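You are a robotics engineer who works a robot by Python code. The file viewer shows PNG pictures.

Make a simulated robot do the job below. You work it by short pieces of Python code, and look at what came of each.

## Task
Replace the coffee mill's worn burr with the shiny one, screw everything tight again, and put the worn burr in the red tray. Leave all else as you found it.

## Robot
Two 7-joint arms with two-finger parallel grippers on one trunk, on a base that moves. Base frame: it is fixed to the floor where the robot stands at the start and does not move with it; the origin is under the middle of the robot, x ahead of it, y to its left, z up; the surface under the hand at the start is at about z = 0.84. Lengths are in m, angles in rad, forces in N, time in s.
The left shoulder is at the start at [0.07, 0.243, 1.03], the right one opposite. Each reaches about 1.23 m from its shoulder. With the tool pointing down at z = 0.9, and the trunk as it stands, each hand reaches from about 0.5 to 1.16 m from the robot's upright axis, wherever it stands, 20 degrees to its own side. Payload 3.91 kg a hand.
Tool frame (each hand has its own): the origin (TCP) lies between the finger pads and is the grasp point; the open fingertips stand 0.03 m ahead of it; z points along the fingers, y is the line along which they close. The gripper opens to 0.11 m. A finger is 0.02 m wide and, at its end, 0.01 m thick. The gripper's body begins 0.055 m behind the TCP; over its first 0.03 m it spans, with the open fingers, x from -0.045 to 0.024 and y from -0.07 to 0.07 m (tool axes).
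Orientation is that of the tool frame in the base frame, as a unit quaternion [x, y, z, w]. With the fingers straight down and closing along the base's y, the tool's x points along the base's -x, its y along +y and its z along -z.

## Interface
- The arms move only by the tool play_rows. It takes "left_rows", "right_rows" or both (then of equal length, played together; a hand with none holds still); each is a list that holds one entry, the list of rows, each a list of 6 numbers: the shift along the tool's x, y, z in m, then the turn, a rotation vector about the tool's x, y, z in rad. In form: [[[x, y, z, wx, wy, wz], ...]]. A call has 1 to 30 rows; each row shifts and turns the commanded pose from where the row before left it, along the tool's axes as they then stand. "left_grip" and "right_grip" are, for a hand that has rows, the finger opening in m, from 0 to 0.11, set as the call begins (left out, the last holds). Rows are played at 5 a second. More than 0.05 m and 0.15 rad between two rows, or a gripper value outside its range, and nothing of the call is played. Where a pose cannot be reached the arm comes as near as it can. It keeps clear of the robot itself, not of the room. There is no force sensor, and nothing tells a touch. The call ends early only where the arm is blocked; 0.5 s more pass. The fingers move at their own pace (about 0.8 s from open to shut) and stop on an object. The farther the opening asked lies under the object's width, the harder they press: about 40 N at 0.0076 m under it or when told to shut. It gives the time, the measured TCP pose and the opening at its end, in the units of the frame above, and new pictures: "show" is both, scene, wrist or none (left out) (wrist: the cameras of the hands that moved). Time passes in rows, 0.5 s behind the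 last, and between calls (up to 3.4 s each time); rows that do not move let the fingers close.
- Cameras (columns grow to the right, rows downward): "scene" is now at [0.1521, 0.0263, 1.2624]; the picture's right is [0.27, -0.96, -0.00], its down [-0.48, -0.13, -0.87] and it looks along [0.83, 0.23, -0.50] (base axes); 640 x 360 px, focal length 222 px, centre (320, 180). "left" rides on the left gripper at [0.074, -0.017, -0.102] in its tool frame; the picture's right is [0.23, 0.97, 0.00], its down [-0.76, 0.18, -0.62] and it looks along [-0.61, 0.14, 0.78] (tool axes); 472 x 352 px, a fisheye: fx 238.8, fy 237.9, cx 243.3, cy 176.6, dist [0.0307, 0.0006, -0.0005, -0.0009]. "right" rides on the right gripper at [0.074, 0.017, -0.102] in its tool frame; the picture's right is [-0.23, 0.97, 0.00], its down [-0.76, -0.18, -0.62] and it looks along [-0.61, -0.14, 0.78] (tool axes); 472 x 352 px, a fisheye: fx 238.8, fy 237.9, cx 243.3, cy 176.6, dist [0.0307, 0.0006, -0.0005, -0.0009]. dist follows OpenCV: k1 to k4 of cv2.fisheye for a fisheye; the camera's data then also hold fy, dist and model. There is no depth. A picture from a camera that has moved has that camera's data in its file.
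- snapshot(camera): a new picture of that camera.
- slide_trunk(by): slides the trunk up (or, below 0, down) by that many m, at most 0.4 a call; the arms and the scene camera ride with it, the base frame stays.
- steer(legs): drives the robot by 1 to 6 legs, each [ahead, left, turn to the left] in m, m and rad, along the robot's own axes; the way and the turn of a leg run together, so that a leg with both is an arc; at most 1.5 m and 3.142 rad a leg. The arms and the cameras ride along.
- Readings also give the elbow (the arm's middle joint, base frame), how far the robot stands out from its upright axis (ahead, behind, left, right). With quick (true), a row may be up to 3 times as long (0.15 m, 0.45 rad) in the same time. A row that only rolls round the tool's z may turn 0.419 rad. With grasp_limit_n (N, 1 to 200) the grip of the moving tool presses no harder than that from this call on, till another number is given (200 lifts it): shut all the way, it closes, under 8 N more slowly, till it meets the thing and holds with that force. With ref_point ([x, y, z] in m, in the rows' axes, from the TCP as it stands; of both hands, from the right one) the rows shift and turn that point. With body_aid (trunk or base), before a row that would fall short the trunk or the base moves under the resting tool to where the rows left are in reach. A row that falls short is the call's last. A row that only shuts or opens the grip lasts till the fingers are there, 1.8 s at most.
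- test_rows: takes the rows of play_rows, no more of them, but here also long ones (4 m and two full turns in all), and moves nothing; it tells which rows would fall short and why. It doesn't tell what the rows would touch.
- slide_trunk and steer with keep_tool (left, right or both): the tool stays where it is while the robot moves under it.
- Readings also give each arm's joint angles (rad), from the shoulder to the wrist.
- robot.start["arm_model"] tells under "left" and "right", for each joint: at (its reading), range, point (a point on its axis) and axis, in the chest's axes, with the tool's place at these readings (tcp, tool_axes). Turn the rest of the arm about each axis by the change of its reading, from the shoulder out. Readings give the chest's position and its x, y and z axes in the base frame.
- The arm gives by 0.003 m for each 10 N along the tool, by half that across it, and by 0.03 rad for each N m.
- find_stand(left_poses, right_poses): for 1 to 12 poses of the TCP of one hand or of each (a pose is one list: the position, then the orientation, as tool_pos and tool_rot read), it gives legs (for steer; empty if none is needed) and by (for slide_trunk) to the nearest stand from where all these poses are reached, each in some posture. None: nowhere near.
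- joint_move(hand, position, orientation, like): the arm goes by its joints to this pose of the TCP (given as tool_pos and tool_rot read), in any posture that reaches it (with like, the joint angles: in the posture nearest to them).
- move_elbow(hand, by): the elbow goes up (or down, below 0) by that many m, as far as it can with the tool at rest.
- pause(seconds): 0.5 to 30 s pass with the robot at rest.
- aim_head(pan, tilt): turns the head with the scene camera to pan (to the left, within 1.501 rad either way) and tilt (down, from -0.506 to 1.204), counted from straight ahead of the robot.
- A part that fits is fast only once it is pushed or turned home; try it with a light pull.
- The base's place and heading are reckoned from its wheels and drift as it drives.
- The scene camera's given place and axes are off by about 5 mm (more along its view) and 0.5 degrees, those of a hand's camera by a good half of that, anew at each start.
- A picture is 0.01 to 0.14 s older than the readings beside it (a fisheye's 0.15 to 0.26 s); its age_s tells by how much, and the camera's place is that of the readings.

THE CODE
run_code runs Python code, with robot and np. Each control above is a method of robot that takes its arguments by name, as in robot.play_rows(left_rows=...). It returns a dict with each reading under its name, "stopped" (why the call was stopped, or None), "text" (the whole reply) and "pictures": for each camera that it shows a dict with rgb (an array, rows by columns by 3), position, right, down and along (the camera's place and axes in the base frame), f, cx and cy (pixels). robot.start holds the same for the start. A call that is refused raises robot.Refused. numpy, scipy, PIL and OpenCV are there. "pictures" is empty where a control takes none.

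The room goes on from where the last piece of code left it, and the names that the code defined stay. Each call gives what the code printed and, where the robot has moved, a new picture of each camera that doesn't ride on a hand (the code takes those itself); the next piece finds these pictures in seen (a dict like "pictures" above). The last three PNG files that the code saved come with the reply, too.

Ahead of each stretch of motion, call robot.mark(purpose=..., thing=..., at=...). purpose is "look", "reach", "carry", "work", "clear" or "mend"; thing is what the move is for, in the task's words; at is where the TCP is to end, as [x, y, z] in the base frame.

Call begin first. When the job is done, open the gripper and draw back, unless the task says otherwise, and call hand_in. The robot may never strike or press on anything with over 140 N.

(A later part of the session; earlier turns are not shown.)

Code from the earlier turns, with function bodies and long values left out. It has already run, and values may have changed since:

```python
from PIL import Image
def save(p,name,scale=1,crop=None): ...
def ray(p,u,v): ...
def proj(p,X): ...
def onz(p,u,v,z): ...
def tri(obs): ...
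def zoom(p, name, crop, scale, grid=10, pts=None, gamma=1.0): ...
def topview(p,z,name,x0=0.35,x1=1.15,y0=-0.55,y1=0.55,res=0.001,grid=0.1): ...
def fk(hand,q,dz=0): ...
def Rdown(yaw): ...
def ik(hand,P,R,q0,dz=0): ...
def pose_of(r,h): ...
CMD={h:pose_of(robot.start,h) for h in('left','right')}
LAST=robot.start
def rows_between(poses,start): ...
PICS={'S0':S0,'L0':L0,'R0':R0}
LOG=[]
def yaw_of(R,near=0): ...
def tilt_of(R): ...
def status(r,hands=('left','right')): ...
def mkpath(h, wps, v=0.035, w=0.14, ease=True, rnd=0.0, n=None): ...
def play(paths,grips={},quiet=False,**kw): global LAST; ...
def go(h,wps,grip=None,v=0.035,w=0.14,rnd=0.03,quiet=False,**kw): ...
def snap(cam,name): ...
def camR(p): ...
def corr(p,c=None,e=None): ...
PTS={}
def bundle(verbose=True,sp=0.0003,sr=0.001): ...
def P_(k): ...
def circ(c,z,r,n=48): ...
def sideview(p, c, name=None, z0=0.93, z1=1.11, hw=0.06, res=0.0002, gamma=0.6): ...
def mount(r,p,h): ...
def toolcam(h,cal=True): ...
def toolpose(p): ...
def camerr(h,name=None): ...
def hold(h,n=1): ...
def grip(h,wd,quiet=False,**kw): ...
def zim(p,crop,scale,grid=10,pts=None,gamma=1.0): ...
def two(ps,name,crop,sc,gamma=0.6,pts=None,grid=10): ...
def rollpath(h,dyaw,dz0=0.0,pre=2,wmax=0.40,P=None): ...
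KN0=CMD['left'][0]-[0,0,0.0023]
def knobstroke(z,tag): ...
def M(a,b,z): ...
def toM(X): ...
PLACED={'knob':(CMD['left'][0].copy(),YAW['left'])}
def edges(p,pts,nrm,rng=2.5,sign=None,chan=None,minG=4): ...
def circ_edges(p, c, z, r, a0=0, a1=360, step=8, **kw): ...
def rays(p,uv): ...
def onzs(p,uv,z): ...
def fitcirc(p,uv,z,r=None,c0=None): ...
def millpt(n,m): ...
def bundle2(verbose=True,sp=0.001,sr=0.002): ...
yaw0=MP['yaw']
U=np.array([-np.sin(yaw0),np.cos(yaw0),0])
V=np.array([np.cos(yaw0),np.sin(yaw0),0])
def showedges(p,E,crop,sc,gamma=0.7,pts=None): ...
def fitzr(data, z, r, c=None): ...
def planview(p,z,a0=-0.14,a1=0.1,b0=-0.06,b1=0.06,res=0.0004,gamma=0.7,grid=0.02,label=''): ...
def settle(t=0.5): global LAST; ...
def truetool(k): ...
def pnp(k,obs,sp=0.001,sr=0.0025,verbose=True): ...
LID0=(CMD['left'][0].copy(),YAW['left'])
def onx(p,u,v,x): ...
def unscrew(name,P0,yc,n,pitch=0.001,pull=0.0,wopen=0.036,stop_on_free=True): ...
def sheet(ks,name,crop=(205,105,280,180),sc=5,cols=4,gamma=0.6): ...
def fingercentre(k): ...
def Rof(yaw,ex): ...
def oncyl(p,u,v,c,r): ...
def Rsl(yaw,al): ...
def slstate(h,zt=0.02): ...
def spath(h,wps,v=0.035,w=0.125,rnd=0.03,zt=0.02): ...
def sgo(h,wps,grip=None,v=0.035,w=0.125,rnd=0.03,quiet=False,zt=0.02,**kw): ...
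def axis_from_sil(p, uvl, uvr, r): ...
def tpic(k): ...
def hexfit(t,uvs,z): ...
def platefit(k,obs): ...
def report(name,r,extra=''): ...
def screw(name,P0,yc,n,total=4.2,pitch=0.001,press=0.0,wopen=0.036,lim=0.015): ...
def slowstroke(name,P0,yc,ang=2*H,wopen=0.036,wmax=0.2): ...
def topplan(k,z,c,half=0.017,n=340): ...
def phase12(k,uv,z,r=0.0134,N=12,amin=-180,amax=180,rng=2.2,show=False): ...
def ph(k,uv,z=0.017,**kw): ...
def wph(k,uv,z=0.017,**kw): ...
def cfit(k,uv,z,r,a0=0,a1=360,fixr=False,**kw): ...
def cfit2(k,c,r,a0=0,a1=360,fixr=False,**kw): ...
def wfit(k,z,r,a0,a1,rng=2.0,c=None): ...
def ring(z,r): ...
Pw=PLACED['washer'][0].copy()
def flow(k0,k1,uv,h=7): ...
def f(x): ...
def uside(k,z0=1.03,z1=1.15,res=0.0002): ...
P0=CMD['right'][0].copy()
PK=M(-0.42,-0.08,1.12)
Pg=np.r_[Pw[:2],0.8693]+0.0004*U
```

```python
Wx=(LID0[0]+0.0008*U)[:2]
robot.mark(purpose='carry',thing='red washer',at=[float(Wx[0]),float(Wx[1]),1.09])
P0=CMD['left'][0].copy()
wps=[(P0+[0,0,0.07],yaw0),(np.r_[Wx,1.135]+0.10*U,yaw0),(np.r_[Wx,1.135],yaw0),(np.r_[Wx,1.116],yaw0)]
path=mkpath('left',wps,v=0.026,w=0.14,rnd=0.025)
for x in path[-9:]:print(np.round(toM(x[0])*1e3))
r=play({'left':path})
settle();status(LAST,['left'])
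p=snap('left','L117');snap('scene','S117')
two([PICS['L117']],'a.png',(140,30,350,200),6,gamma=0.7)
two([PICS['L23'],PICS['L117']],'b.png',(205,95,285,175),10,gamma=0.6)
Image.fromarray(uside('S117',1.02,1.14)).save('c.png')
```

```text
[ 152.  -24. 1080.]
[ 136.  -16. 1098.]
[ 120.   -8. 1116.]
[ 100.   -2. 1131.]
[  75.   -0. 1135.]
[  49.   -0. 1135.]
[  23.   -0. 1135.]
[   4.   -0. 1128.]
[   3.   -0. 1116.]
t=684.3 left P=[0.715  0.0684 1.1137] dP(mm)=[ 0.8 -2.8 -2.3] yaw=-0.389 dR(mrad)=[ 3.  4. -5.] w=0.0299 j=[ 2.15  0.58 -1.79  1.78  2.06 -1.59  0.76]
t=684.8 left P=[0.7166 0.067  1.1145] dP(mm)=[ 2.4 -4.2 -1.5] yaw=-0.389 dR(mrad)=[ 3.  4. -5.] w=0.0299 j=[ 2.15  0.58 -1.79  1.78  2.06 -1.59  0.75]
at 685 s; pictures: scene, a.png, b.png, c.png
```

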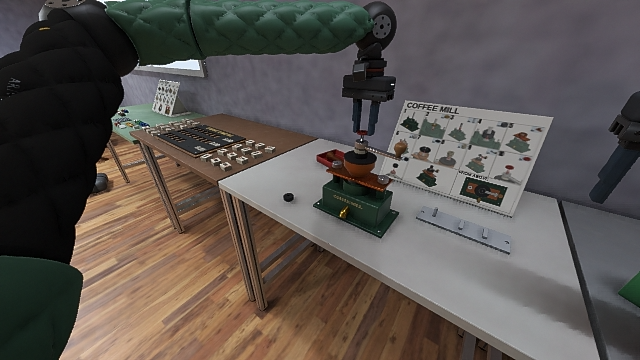

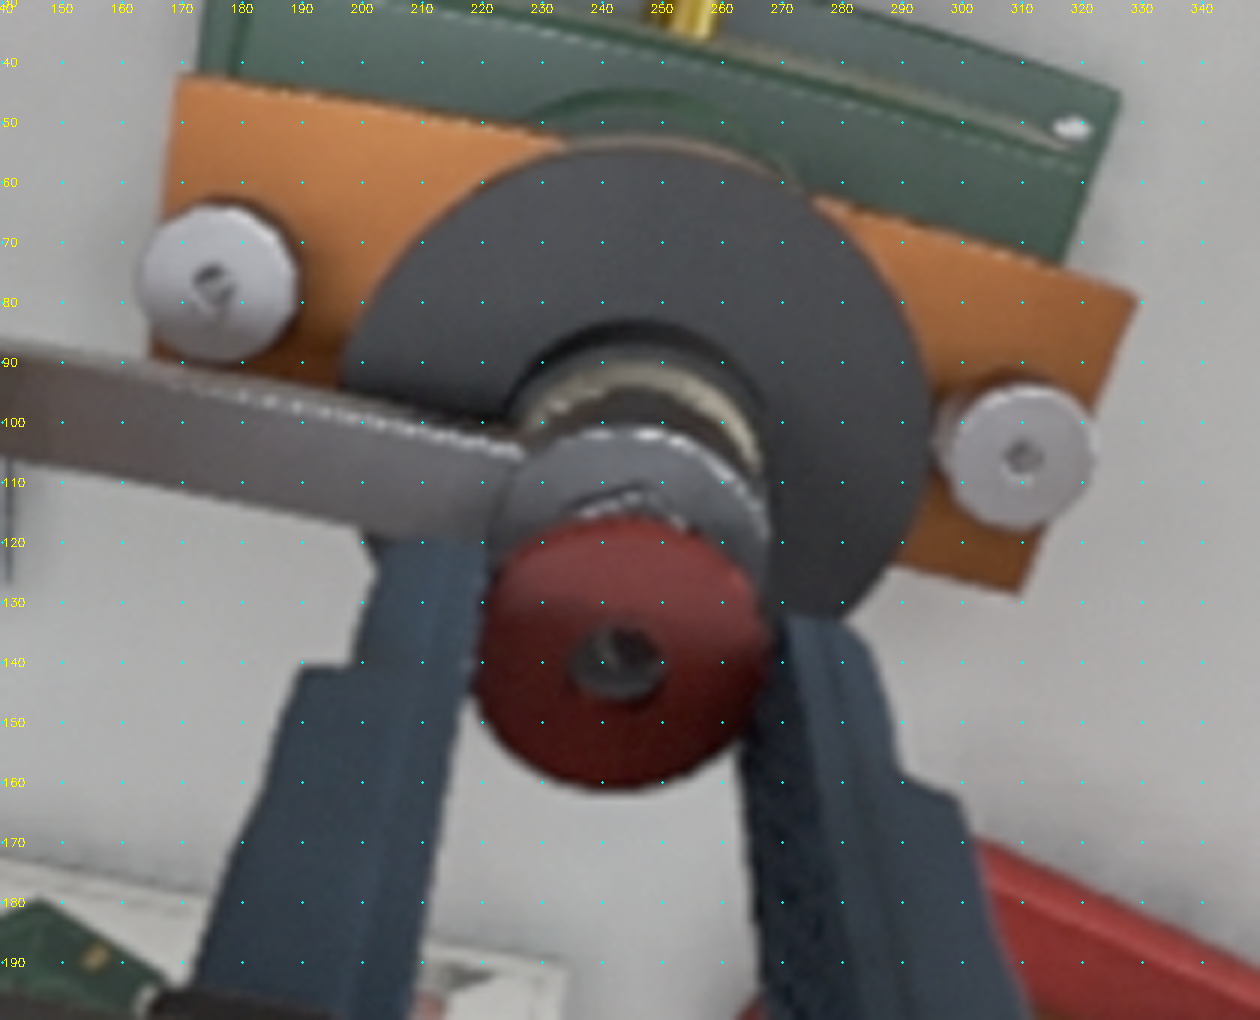

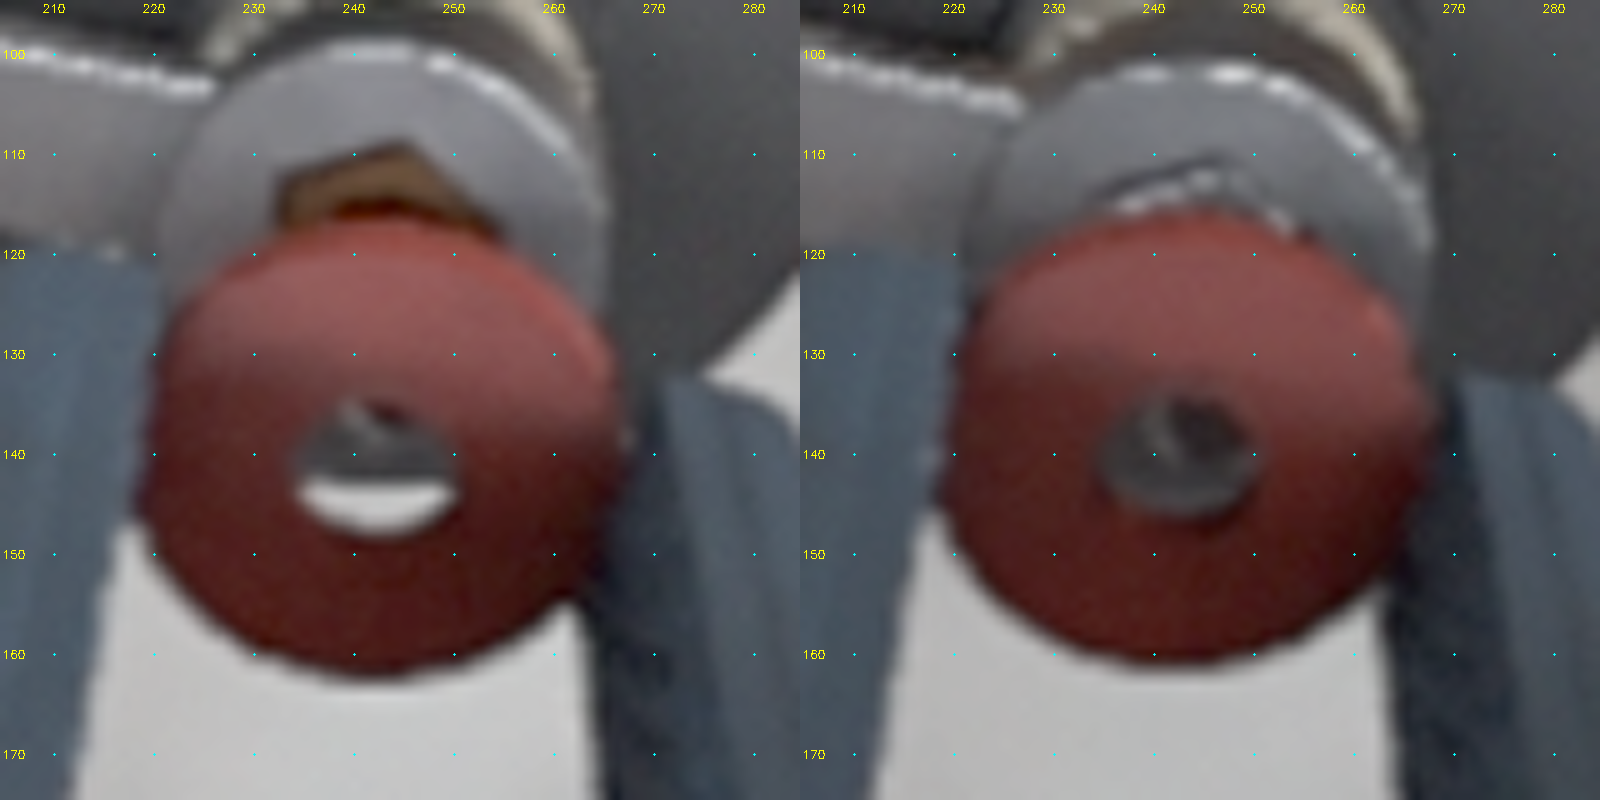

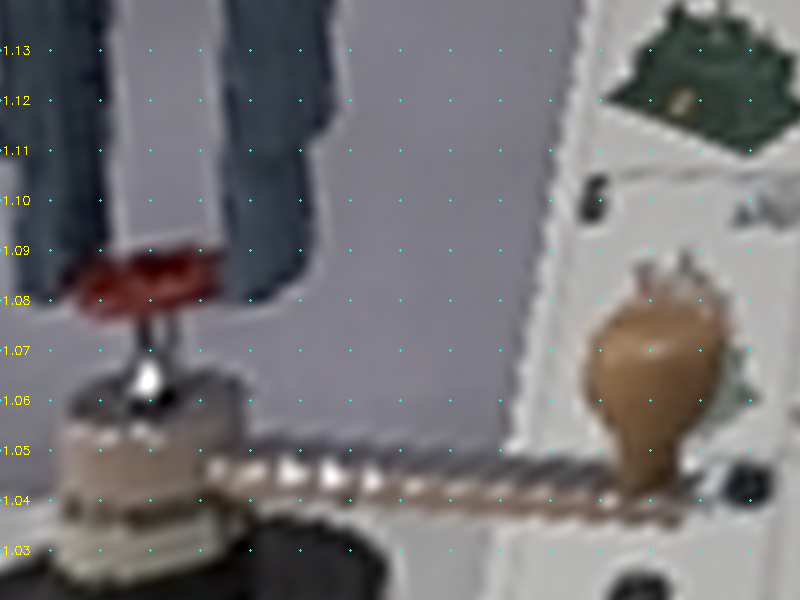

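```python
pnp('L117',{'nutR':(175.3,77.3),'nutL':(310.2,105.7),'pFR':(169,41.7),'pFL':(329.5,79),'pBL':(309.8,129),'sFL':(318.4,51)})
P,R=truetool('L117')
c=cfit('L117',(242.3,140.5),0.027,0.016,130,230,fixr=False)[0];print(c,np.round(toM(P+R@(c/1e3))*1e3,1))
c=onz(tpic('L117'),242.3,140.6,0.027);print(c,np.round(toM(P+R@c)*1e3,1))
print('tip',np.round(toM(onz(P_('L117'),244.8,137,1.0788))*1e3,1))
```

```text
L117 res [0.2 0.7 0.4 0.5 0.4 0.7] err [ 0.  -0.8 -0.8  0.8 -0.6 -0.2]
  tool [0.7133 0.0667 1.1133] mill [  -1.3    0.6 1113.3] minus cmd [-0.9 -4.5 -2.7] zaxis(a,b) [-1.5 -5.2] yaw -0.3882
[-0.08 -0.88 27.  ] [  -2.2    0.6 1086.3]
[ 0.0007 -0.0009  0.027 ] [  -2.2   -0.2 1086.3]
tip [  -0.3    0.9 1078.8]
at 685 s; pictures: none, as the robot has not moved
```

```python
dw=0.0018*U+0.0005*V
r=go('left',[(np.r_[Wx,1.1135]+dw,yaw0),(np.r_[Wx,1.1095]+dw,yaw0)],v=0.002,rnd=0)
settle();status(LAST,['left'])
p=snap('left','L118')
two([PICS['L117'],PICS['L118']],'b.png',(215,110,275,170),13,gamma=0.5)
```

```text
t=686.4 left P=[0.7161 0.0684 1.1066] dP(mm)=[ 0.7 -4.3 -2.9] yaw=-0.389 dR(mrad)=[ 3.  6. -5.] w=0.0299 j=[ 2.14  0.59 -1.79  1.78  2.05 -1.58  0.75]
t=686.9 left P=[0.7161 0.0682 1.1065] dP(mm)=[ 0.7 -4.5 -3. ] yaw=-0.389 dR(mrad)=[ 5.  3. -5.] w=0.0299 j=[ 2.14  0.58 -1.79  1.78  2.05 -1.58  0.76]
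at 687 s; pictures: scene, b.png
```

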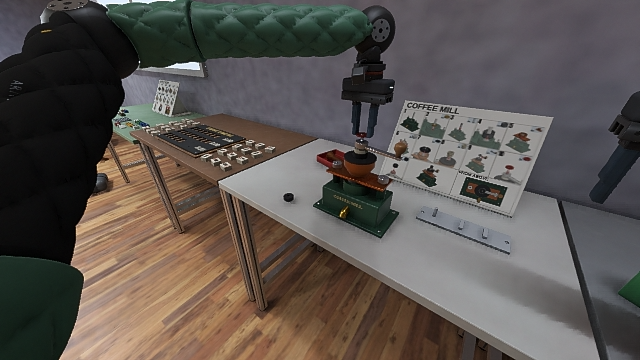

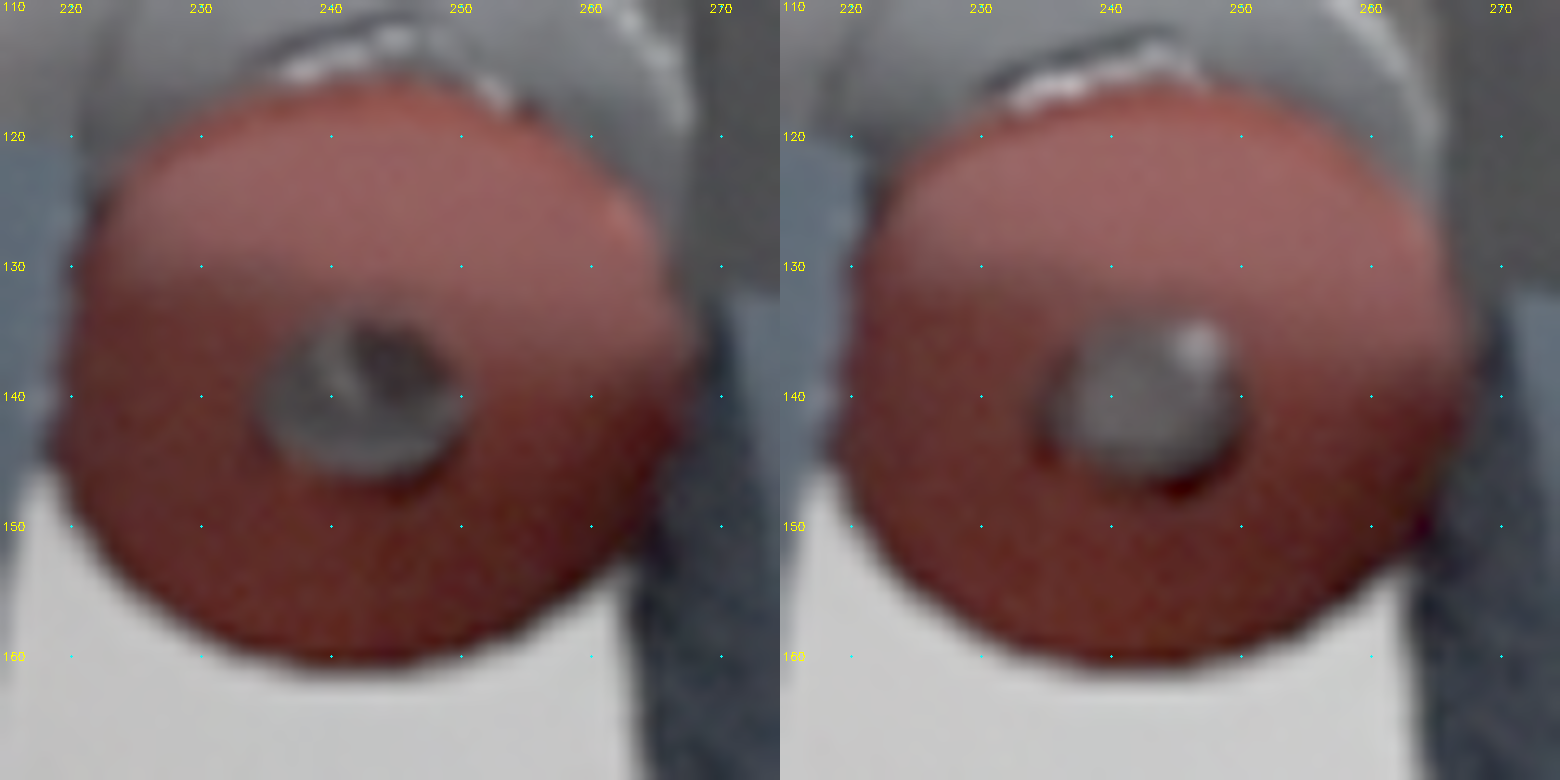

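```python
r=go('left',[(np.r_[Wx,1.0905]+dw-0.0005*U,yaw0)],v=0.005,rnd=0)
settle();status(LAST,['left'])
p=snap('left','L119');snap('scene','S119')
two([PICS['L22'],PICS['L119']],'b.png',(200,85,290,175),9,gamma=0.6)
Image.fromarray(np.hstack([uside('S22',1.02,1.12)[:,:400],uside('S119',1.02,1.12)[:,:400]])).save('c.png')
```

```text
t=688.3 left P=[0.7152 0.0688 1.0931] dP(mm)=[ 0.  -3.4  2.6] yaw=-0.389 dR(mrad)=[ 5.  3. -5.] w=0.0300 j=[ 2.14  0.59 -1.81  1.79  2.04 -1.56  0.76]
t=688.8 left P=[0.7152 0.0688 1.093 ] dP(mm)=[ 0.  -3.4  2.5] yaw=-0.389 dR(mrad)=[ 5.  3. -5.] w=0.0299 j=[ 2.14  0.59 -1.81  1.79  2.04 -1.56  0.76]
at 689 s; pictures: scene, b.png, c.png
```

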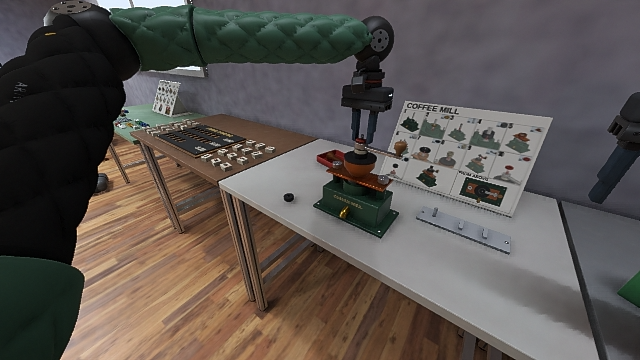

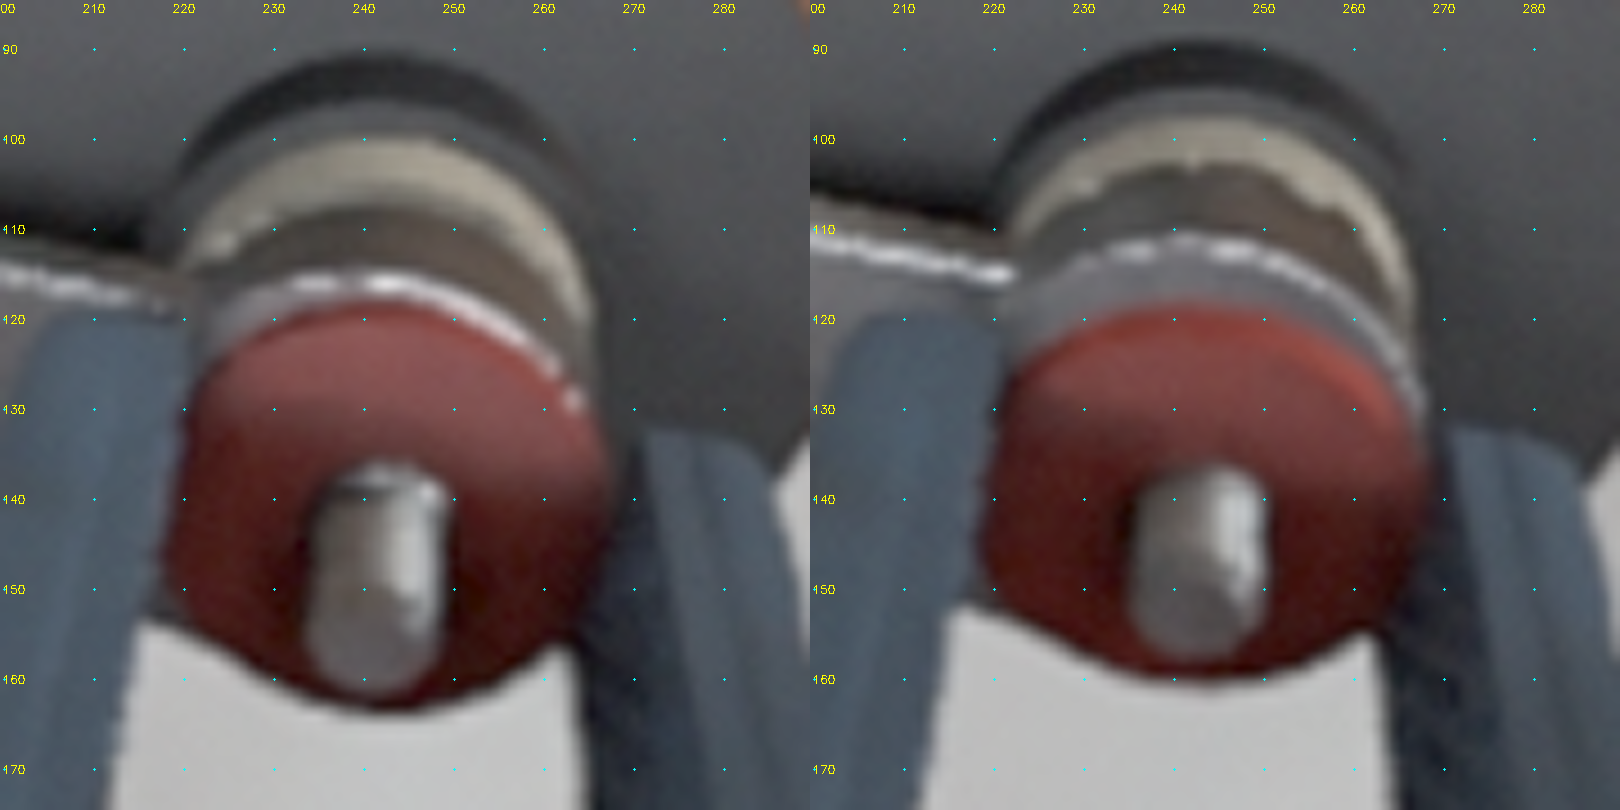

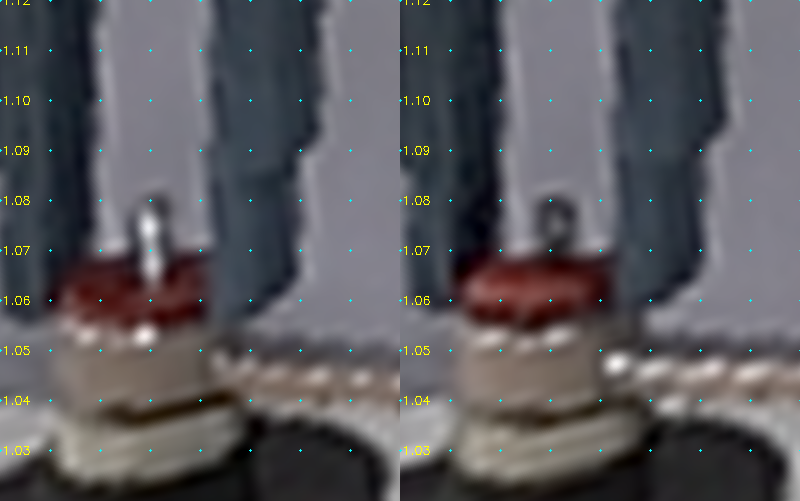

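```python
P0=CMD['left'][0].copy()
robot.mark(purpose='clear',thing='red washer',at=[float(P0[0]),float(P0[1]),1.115])
r=play({'left':mkpath('left',[(P0+[0,0,0.002],yaw0)])+[(P0+[0,0,0.002],CMD['left'][1],yaw0)]*2},{'left':0.046},grasp_limit_n=200)
r=go('left',[(np.r_[P0[:2],1.115],yaw0)],v=0.012)
p=snap('left','L120');snap('scene','S120')
two([PICS['L17'],PICS['L19'],PICS['L120']],'b.png',(200,80,290,175),6,gamma=0.6)
Image.fromarray(np.hstack([uside('S16',1.02,1.12)[:,:400],uside('S20',1.02,1.12)[:,:400],uside('S120',1.02,1.12)[:,:400]])).save('c.png')
for k in ('L16','L17','L18','L19','L20','L21','L120'):print(k,truetool(k)[0],round(yaw_of(truetool(k)[1],0),3))
```

```text
t=690.3 left P=[0.7164 0.0692 1.0911] dP(mm)=[ 1.2 -3.  -1.4] yaw=-0.389 dR(mrad)=[-1. -4. -5.] w=0.0457 j=[ 2.13  0.59 -1.8   1.8   2.03 -1.56  0.76]
t=691.5 left P=[0.7165 0.0698 1.1133] dP(mm)=[ 1.3 -2.4 -1.7] yaw=-0.389 dR(mrad)=[-1. -4. -5.] w=0.0457 j=[ 2.15  0.59 -1.78  1.78  2.05 -1.58  0.76]
L16 [0.7102 0.2854 0.899 ] -0.391
L17 [0.7107 0.2873 0.8775] -0.389
L18 [0.711  0.2874 0.8774] -0.389
L19 [0.7105 0.1546 1.14  ] -0.389
L20 [0.7118 0.0678 1.1109] -0.391
L21 [0.7121 0.0686 1.0892] -0.39
L120 [0.715  0.0701 1.1137] -0.388
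at 692 s; pictures: scene, b.png, c.png
```

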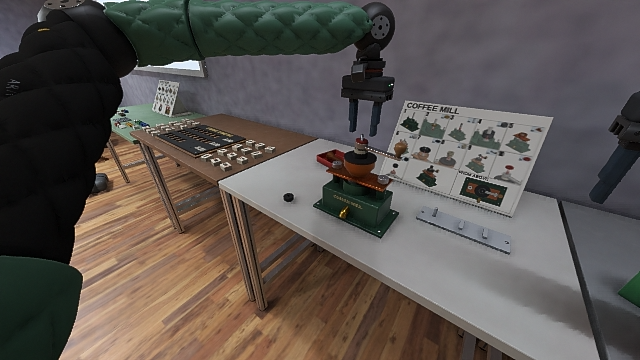

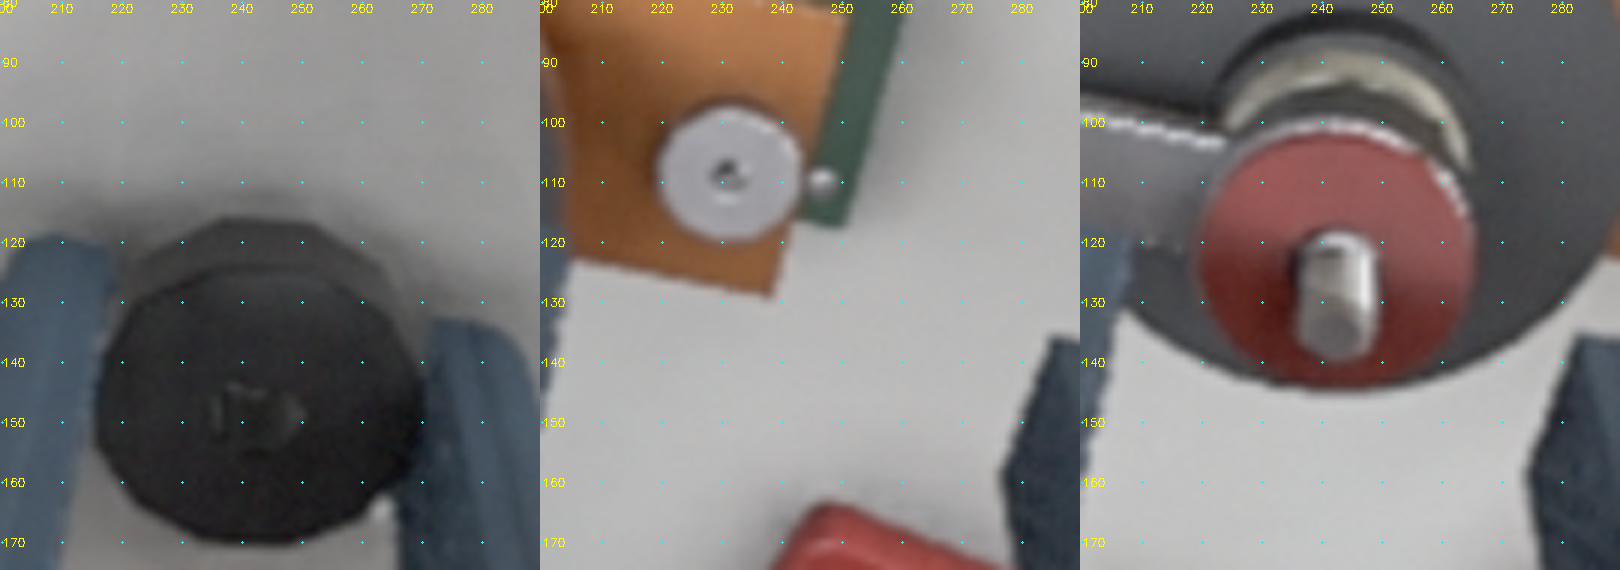

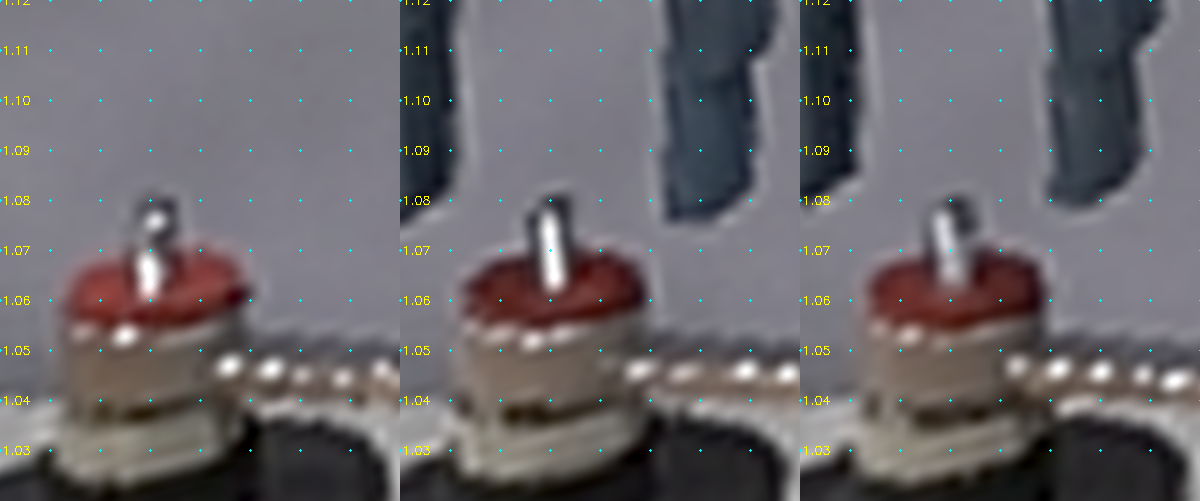

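```python
Pk,yk=PLACED['knob']
robot.mark(purpose='reach',thing='black knob nut',at=[float(x) for x in Pk])
P0=CMD['left'][0].copy()
wps=[(np.r_[P0[:2],1.14],yaw0),(np.r_[P0[:2],1.135]+0.07*U-0.01*V,yaw0),(np.r_[Pk[:2],1.02],yk),(Pk+[0,0,0.027],yk)]
path=mkpath('left',wps,v=0.034,w=0.14,rnd=0.025)
for x in path:print(np.round(toM(x[0])*1e3))
r=play({'left':path},{'left':0.052})
settle()
p=snap('left','L121')
two([PICS['L18'],PICS['L121']],'a.png',(190,85,300,185),7,gamma=0.5)
```

```text
[   5.    0. 1130.]
[  30.   -3. 1138.]
[  63.   -9. 1135.]
[  91.  -19. 1120.]
[ 113.  -33. 1100.]
[ 136.  -46. 1079.]
[ 159.  -59. 1059.]
[ 182.  -73. 1038.]
[ 200.  -83. 1013.]
[202. -85. 979.]
[202. -85. 946.]
[202. -85. 917.]
[202. -85. 902.]
t=695.2 left P=[0.7124 0.2855 0.9012] dP(mm)=[ 2.  -1.8 -1. ] yaw=-0.389 dR(mrad)=[-1. -4.  2.] w=0.0525 j=[ 1.97  0.96 -1.95  1.97  1.75 -1.44  0.56]
at 696 s; pictures: scene, a.png
```

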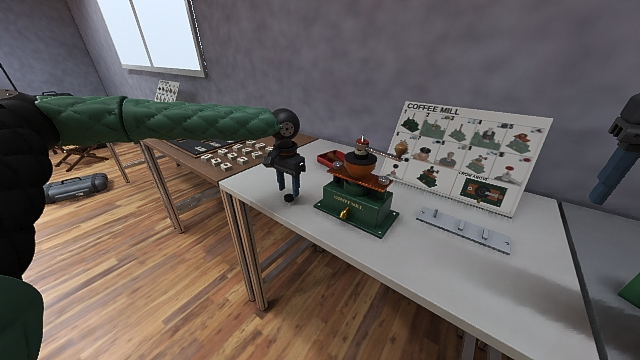

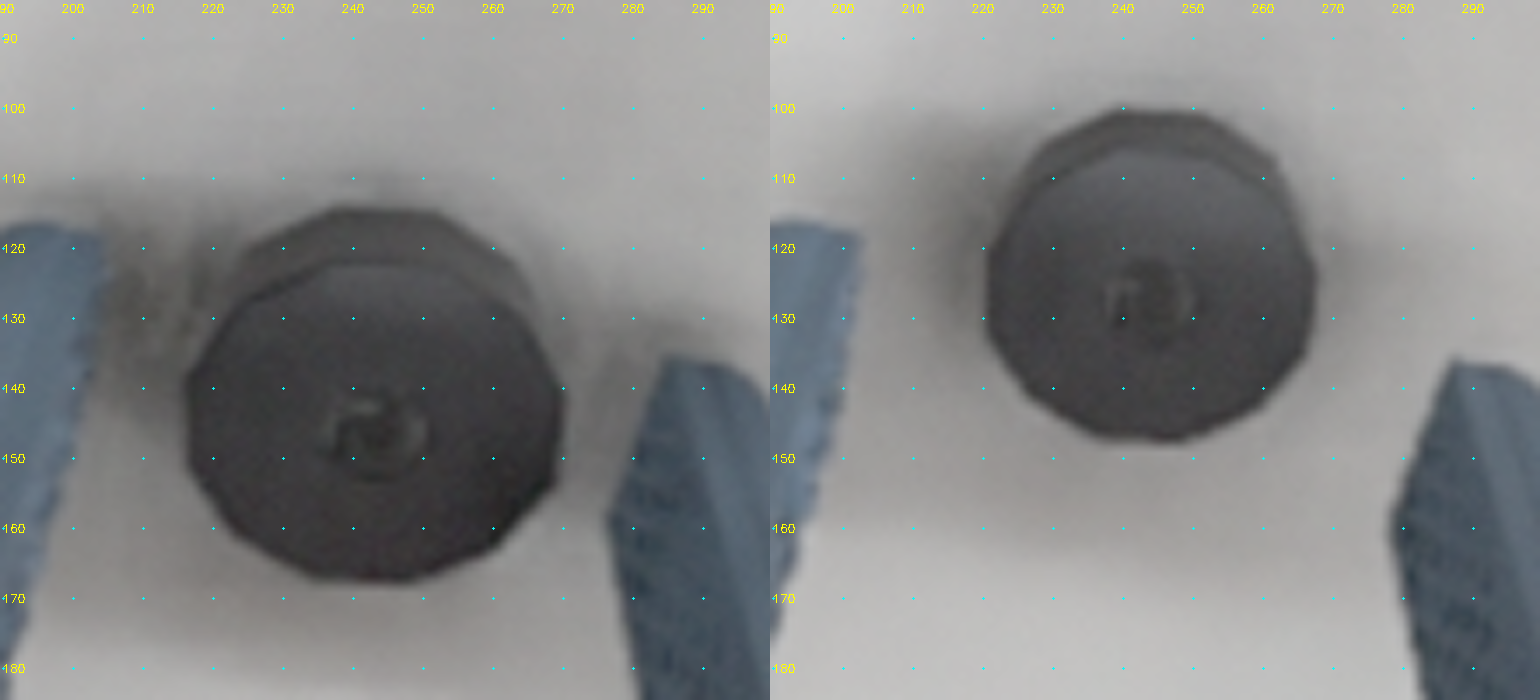

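```python
for z in (0.040,0.042,0.044):print(z,phase12('L121',(244,127.5),z,r=0.0168,amin=70,amax=290))
for z in (0.018,0.020):print('L17',z,phase12('L17',(242.5,149),z,r=0.0168,amin=120,amax=240),'L18',phase12('L18',(243,146.5),z,r=0.0168,amin=70,amax=290))
print(truetool('L121')[0])
for k in ('L3','L4','L5','L6','L7','L8','L9','L10','L11','L12','L13','L14a','L14b','L15'):print(k,np.round(toM(truetool(k)[0])*1e3,1),round(yaw_of(truetool(k)[1],-1),3),PICS[k].get('width'))
sheet(['L4','L5','L6','L7','L8','L9','L10','L11','L12','L13','L14a','L14b'],'a.png',crop=(210,110,276,176),sc=6,gamma=0.5)
```

```text
0.04 (np.float64(-9.3), array([ 3.32, -0.5 , 15.65]), 0.062, 110)
0.042 (np.float64(-9.3), array([ 2.35, -0.27, 15.87]), 0.057, 110)
0.044 (np.float64(-9.3), array([ 1.36, -0.04, 16.08]), 0.069, 110)
L17 0.018 (np.float64(-8.6), array([ 0.07, -0.76, 15.99]), 0.044, 60) L18 (np.float64(-9.7), array([ 2.03, -0.79, 15.89]), 0.06, 110)
L17 0.02 (np.float64(-8.6), array([-1.13, -0.49, 16.27]), 0.051, 60) L18 (np.float64(-9.9), array([ 0.86, -0.52, 16.15]), 0.063, 110)
[0.7091 0.2847 0.9015]
L3 [  -2.2    2.3 1129.4] -3.844 0.07
L4 [  -1.9    0.7 1100.4] -3.946 0.0501
L5 [  -0.6    1.5 1099.1] -3.947 0.0326
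L6 [   1.5    1.  1097.5] -2.354 0.0326
L7 [  -1.3    0.5 1099.2] 1.602 0.0326
L8 [   0.6    0.4 1101.6] -3.637 0.0437
L9 [   0.1   -0.2 1103.5] 1.601 0.0327
L10 [   0.1    1.6 1103.6] -3.639 0.0436
L11 [  -1.5   -0.3 1102.8] 1.605 0.0328
L12 [  -0.7   -0.3 1102.7] -3.639 0.0438
L13 [  -0.2   -2.  1104.8] 1.601 0.0326
L14a [  -0.6   -1.2 1104.4] -3.642 0.0437
L14b [  -0.3   -0.7 1109.8] 1.599 0.0327
L15 [  -0.8   -1.7 1139.4] 1.549 0.0327
at 696 s; pictures: a.png
```

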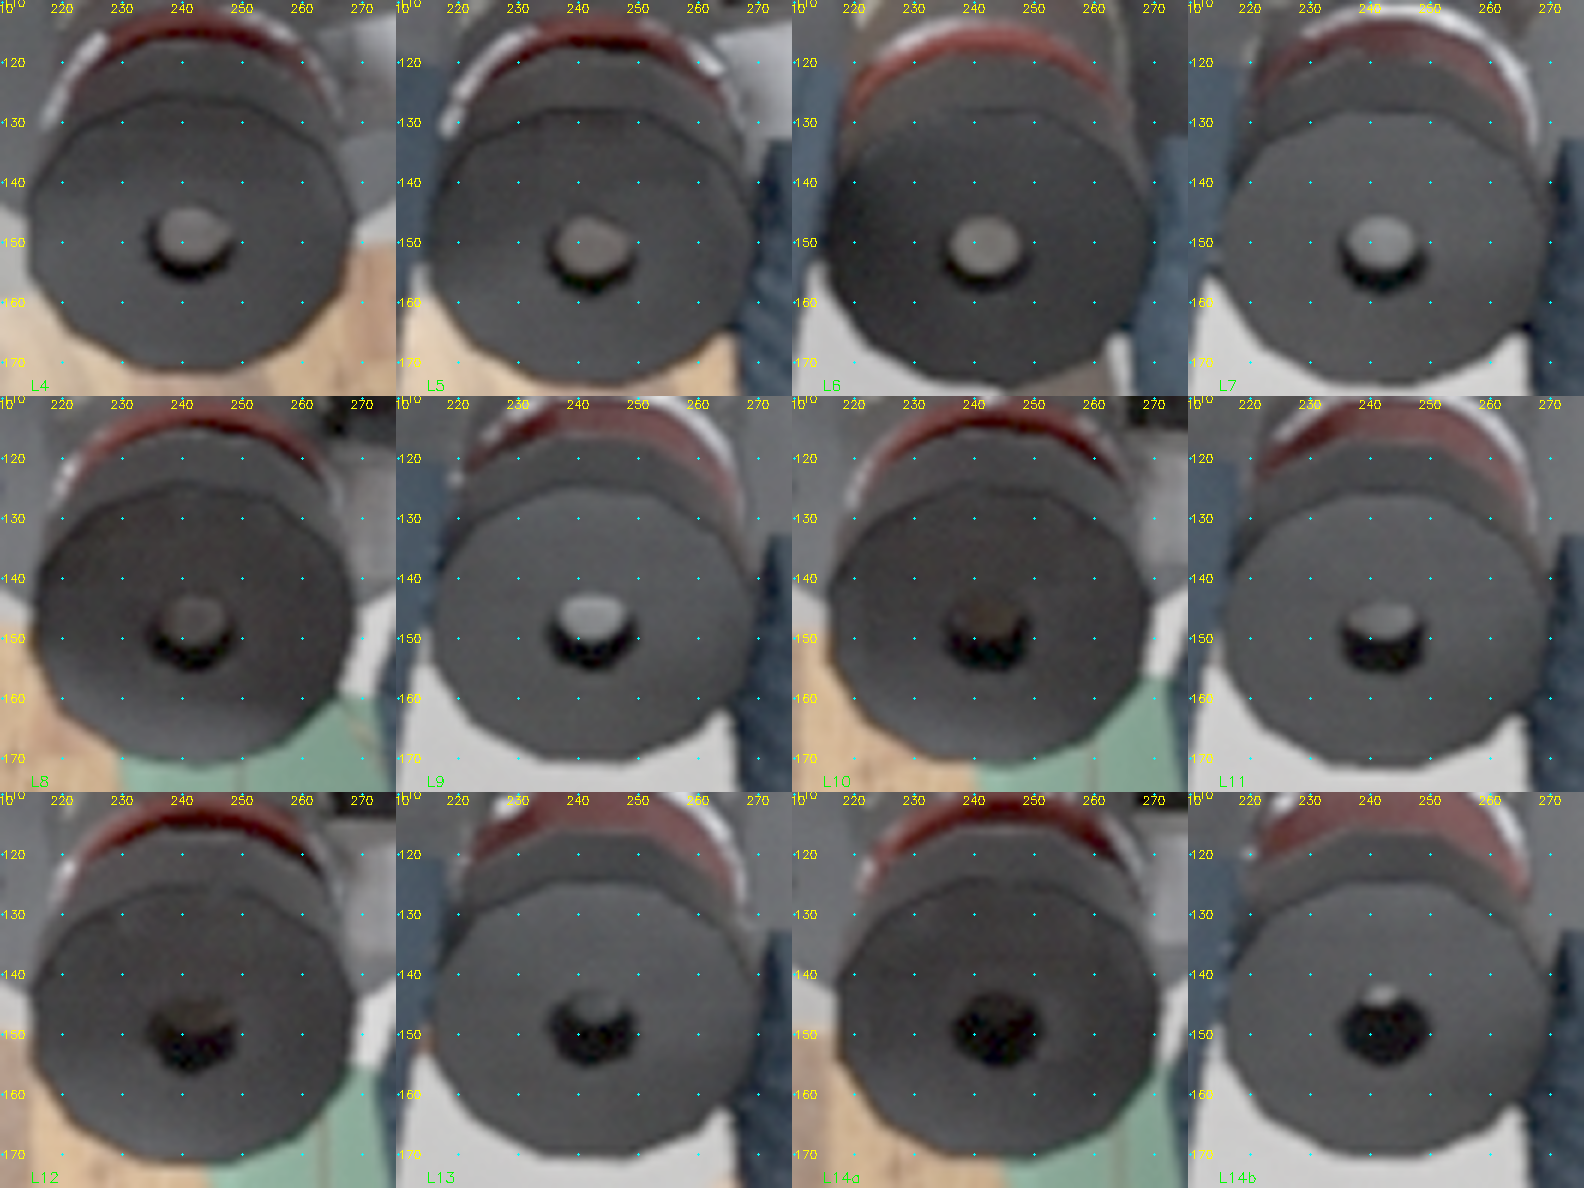

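```python
Pg=np.r_[Pk[:2],0.878]-0.0016*V+0.0003*U;yg=yk+0.16
robot.mark(purpose='reach',thing='black knob nut',at=[float(x) for x in Pg])
r=go('left',[(Pg,yg)],grip=0.046,v=0.012,w=0.08)
r=grip('left',0.0)
p=snap('left','L122')
two([PICS['L17'],PICS['L122']],'a.png',(200,100,290,185),8,gamma=0.5)
for z in (0.018,0.020):print(z,phase12('L122',(242.5,148.5),z,r=0.0168,amin=125,amax=235))
print(truetool('L122')[0])
```

```text
t=696.9 left P=[0.7115 0.2845 0.8782] dP(mm)=[ 2.4 -3.7  0.2] yaw=-0.237 dR(mrad)=[ 2.  2. -6.] w=0.0460 j=[ 1.97  0.96 -1.98  1.97  1.74 -1.41  0.72]
t=698.1 left P=[0.7111 0.2846 0.8779] dP(mm)=[ 2.  -3.6 -0.1] yaw=-0.237 dR(mrad)=[ 2.  4. -6.] w=0.0324 j=[ 1.97  0.96 -1.98  1.97  1.74 -1.41  0.72]
0.018 (np.float64(0.8), array([ 1.62, -0.92, 16.01]), 0.042, 18)
0.02 (np.float64(0.1), array([ 0.04, -0.78, 15.9 ]), 0.063, 47)
[0.7093 0.2854 0.8766]
at 698 s; pictures: scene, a.png
```

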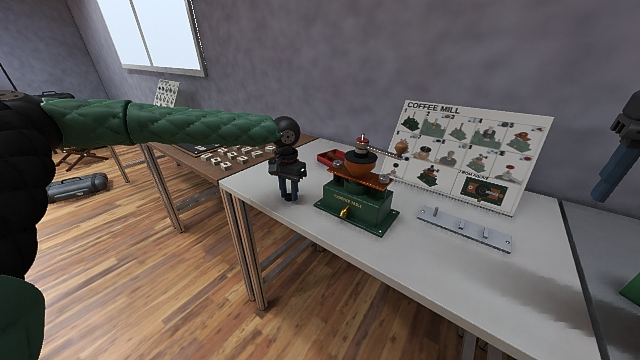

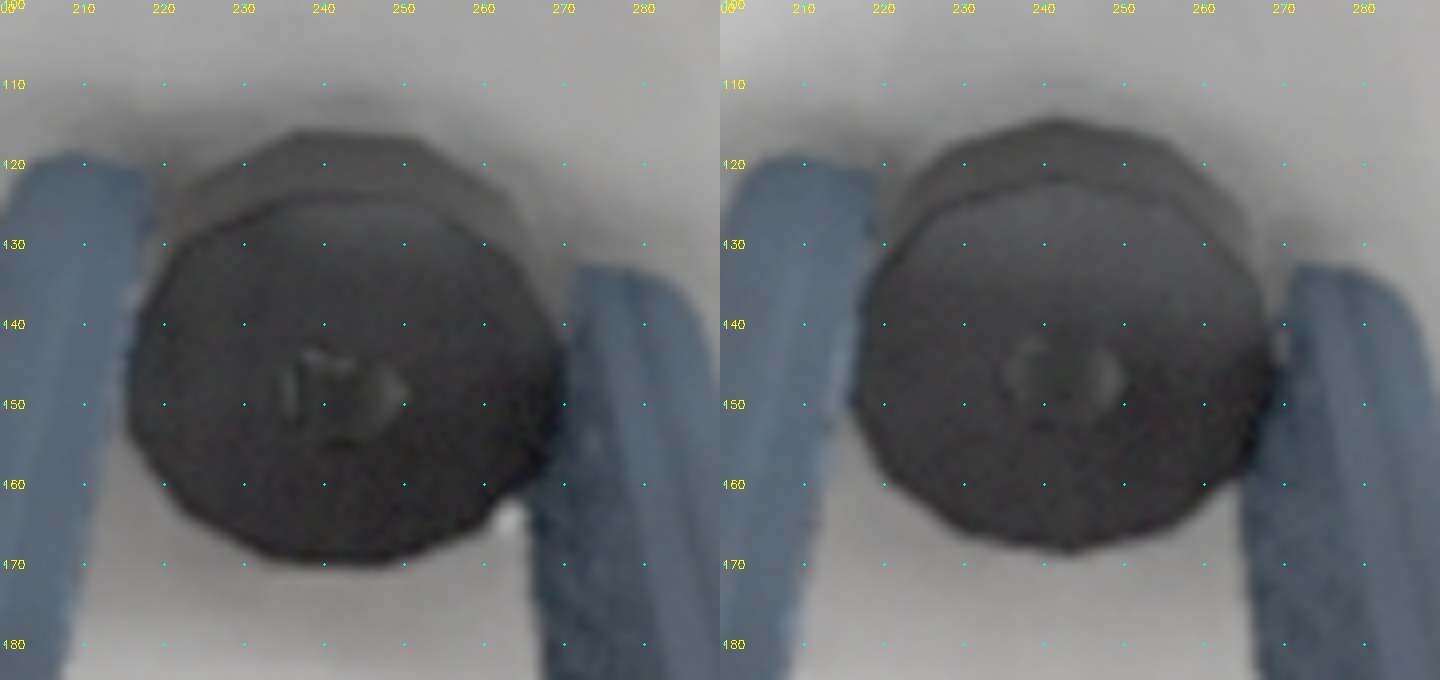

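```python
Kx=KN0[:2].copy()
robot.mark(purpose='carry',thing='black knob nut',at=[float(Kx[0]),float(Kx[1]),1.105])
P0=CMD['left'][0].copy()
wps=[(P0+[0,0,0.06],yg+0.1),(np.r_[Kx,1.145]+0.10*U-0.02*V,1.1),(np.r_[Kx,1.145],1.57),(np.r_[Kx,1.126],1.60)]
path=mkpath('left',wps,v=0.03,w=0.14,rnd=0.025)
for x in path:print(np.round(toM(x[0])*1e3),round(x[2],2))
print(robot.test_rows(left_rows=[rows_between([(x[0],x[1]) for x in path],CMD['left'])])['text'])
r=play({'left':path})
settle();status(LAST,['left'])
p=snap('left','L123');snap('scene','S123')
two([PICS['L123']],'a.png',(150,10,340,200),6,gamma=0.7)
two([PICS['L15'],PICS['L123']],'b.png',(205,85,285,175),9,gamma=0.6)
Image.fromarray(uside('S123',1.02,1.14)).save('c.png')
print({n:np.round(proj(P_('L123'),PTS[n]),1) for n in ('pFL','pBL','sFL','sBL','sFR','sBR','pFR','pBR','nutL','nutR','spin')})
```

```text
[203. -86. 891.] -0.21
[202. -86. 914.] -0.17
[199. -84. 942.] -0.09
[189. -78. 966.] 0.04
[178. -71. 988.] 0.17
[ 168.  -64. 1010.] 0.3
[ 157.  -57. 1032.] 0.43
[ 147.  -50. 1054.] 0.56
[ 136.  -43. 1076.] 0.69
[ 125.  -36. 1098.] 0.82
[ 115.  -30. 1120.] 0.95
[ 101.  -23. 1138.] 1.08
[  79.  -17. 1145.] 1.21
[  52.  -11. 1145.] 1.34
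[  24.   -6. 1145.] 1.47
[   3.   -2. 1138.] 1.58
[   3.   -2. 1126.] 1.6
every row is in reach
t=702.0 left P=[0.7143 0.067  1.1243] dP(mm)=[ 1.6 -4.  -1.7] yaw=1.593 dR(mrad)=[-4.  1. -7.] w=0.0324 j=[ 2.31  0.54 -1.98  1.77  2.17 -1.47  2.66]
t=702.5 left P=[0.7153 0.0656 1.1242] dP(mm)=[ 2.6 -5.4 -1.8] yaw=1.593 dR(mrad)=[-3. -0. -7.] w=0.0324 j=[ 2.31  0.54 -1.98  1.77  2.17 -1.47  2.66]
{'pFL': array([223.8, 151.9]), 'pBL': array([180.5, 126. ]), 'sFL': array([232. , 127.7]), 'sBL': array([183.1,  97. ]), 'sFR': array([311.4,  34.2]), 'sBR': array([259.,  -8.]), 'pFR': array([317.9,  42.9]), 'pBR': array([270.4,   3.2]), 'nutL': array([207.4, 136.7]), 'nutR': array([288.1,  35.7]), 'spin': array([243.8, 132.3])}
at 702 s; pictures: scene, a.png, b.png, c.png
```

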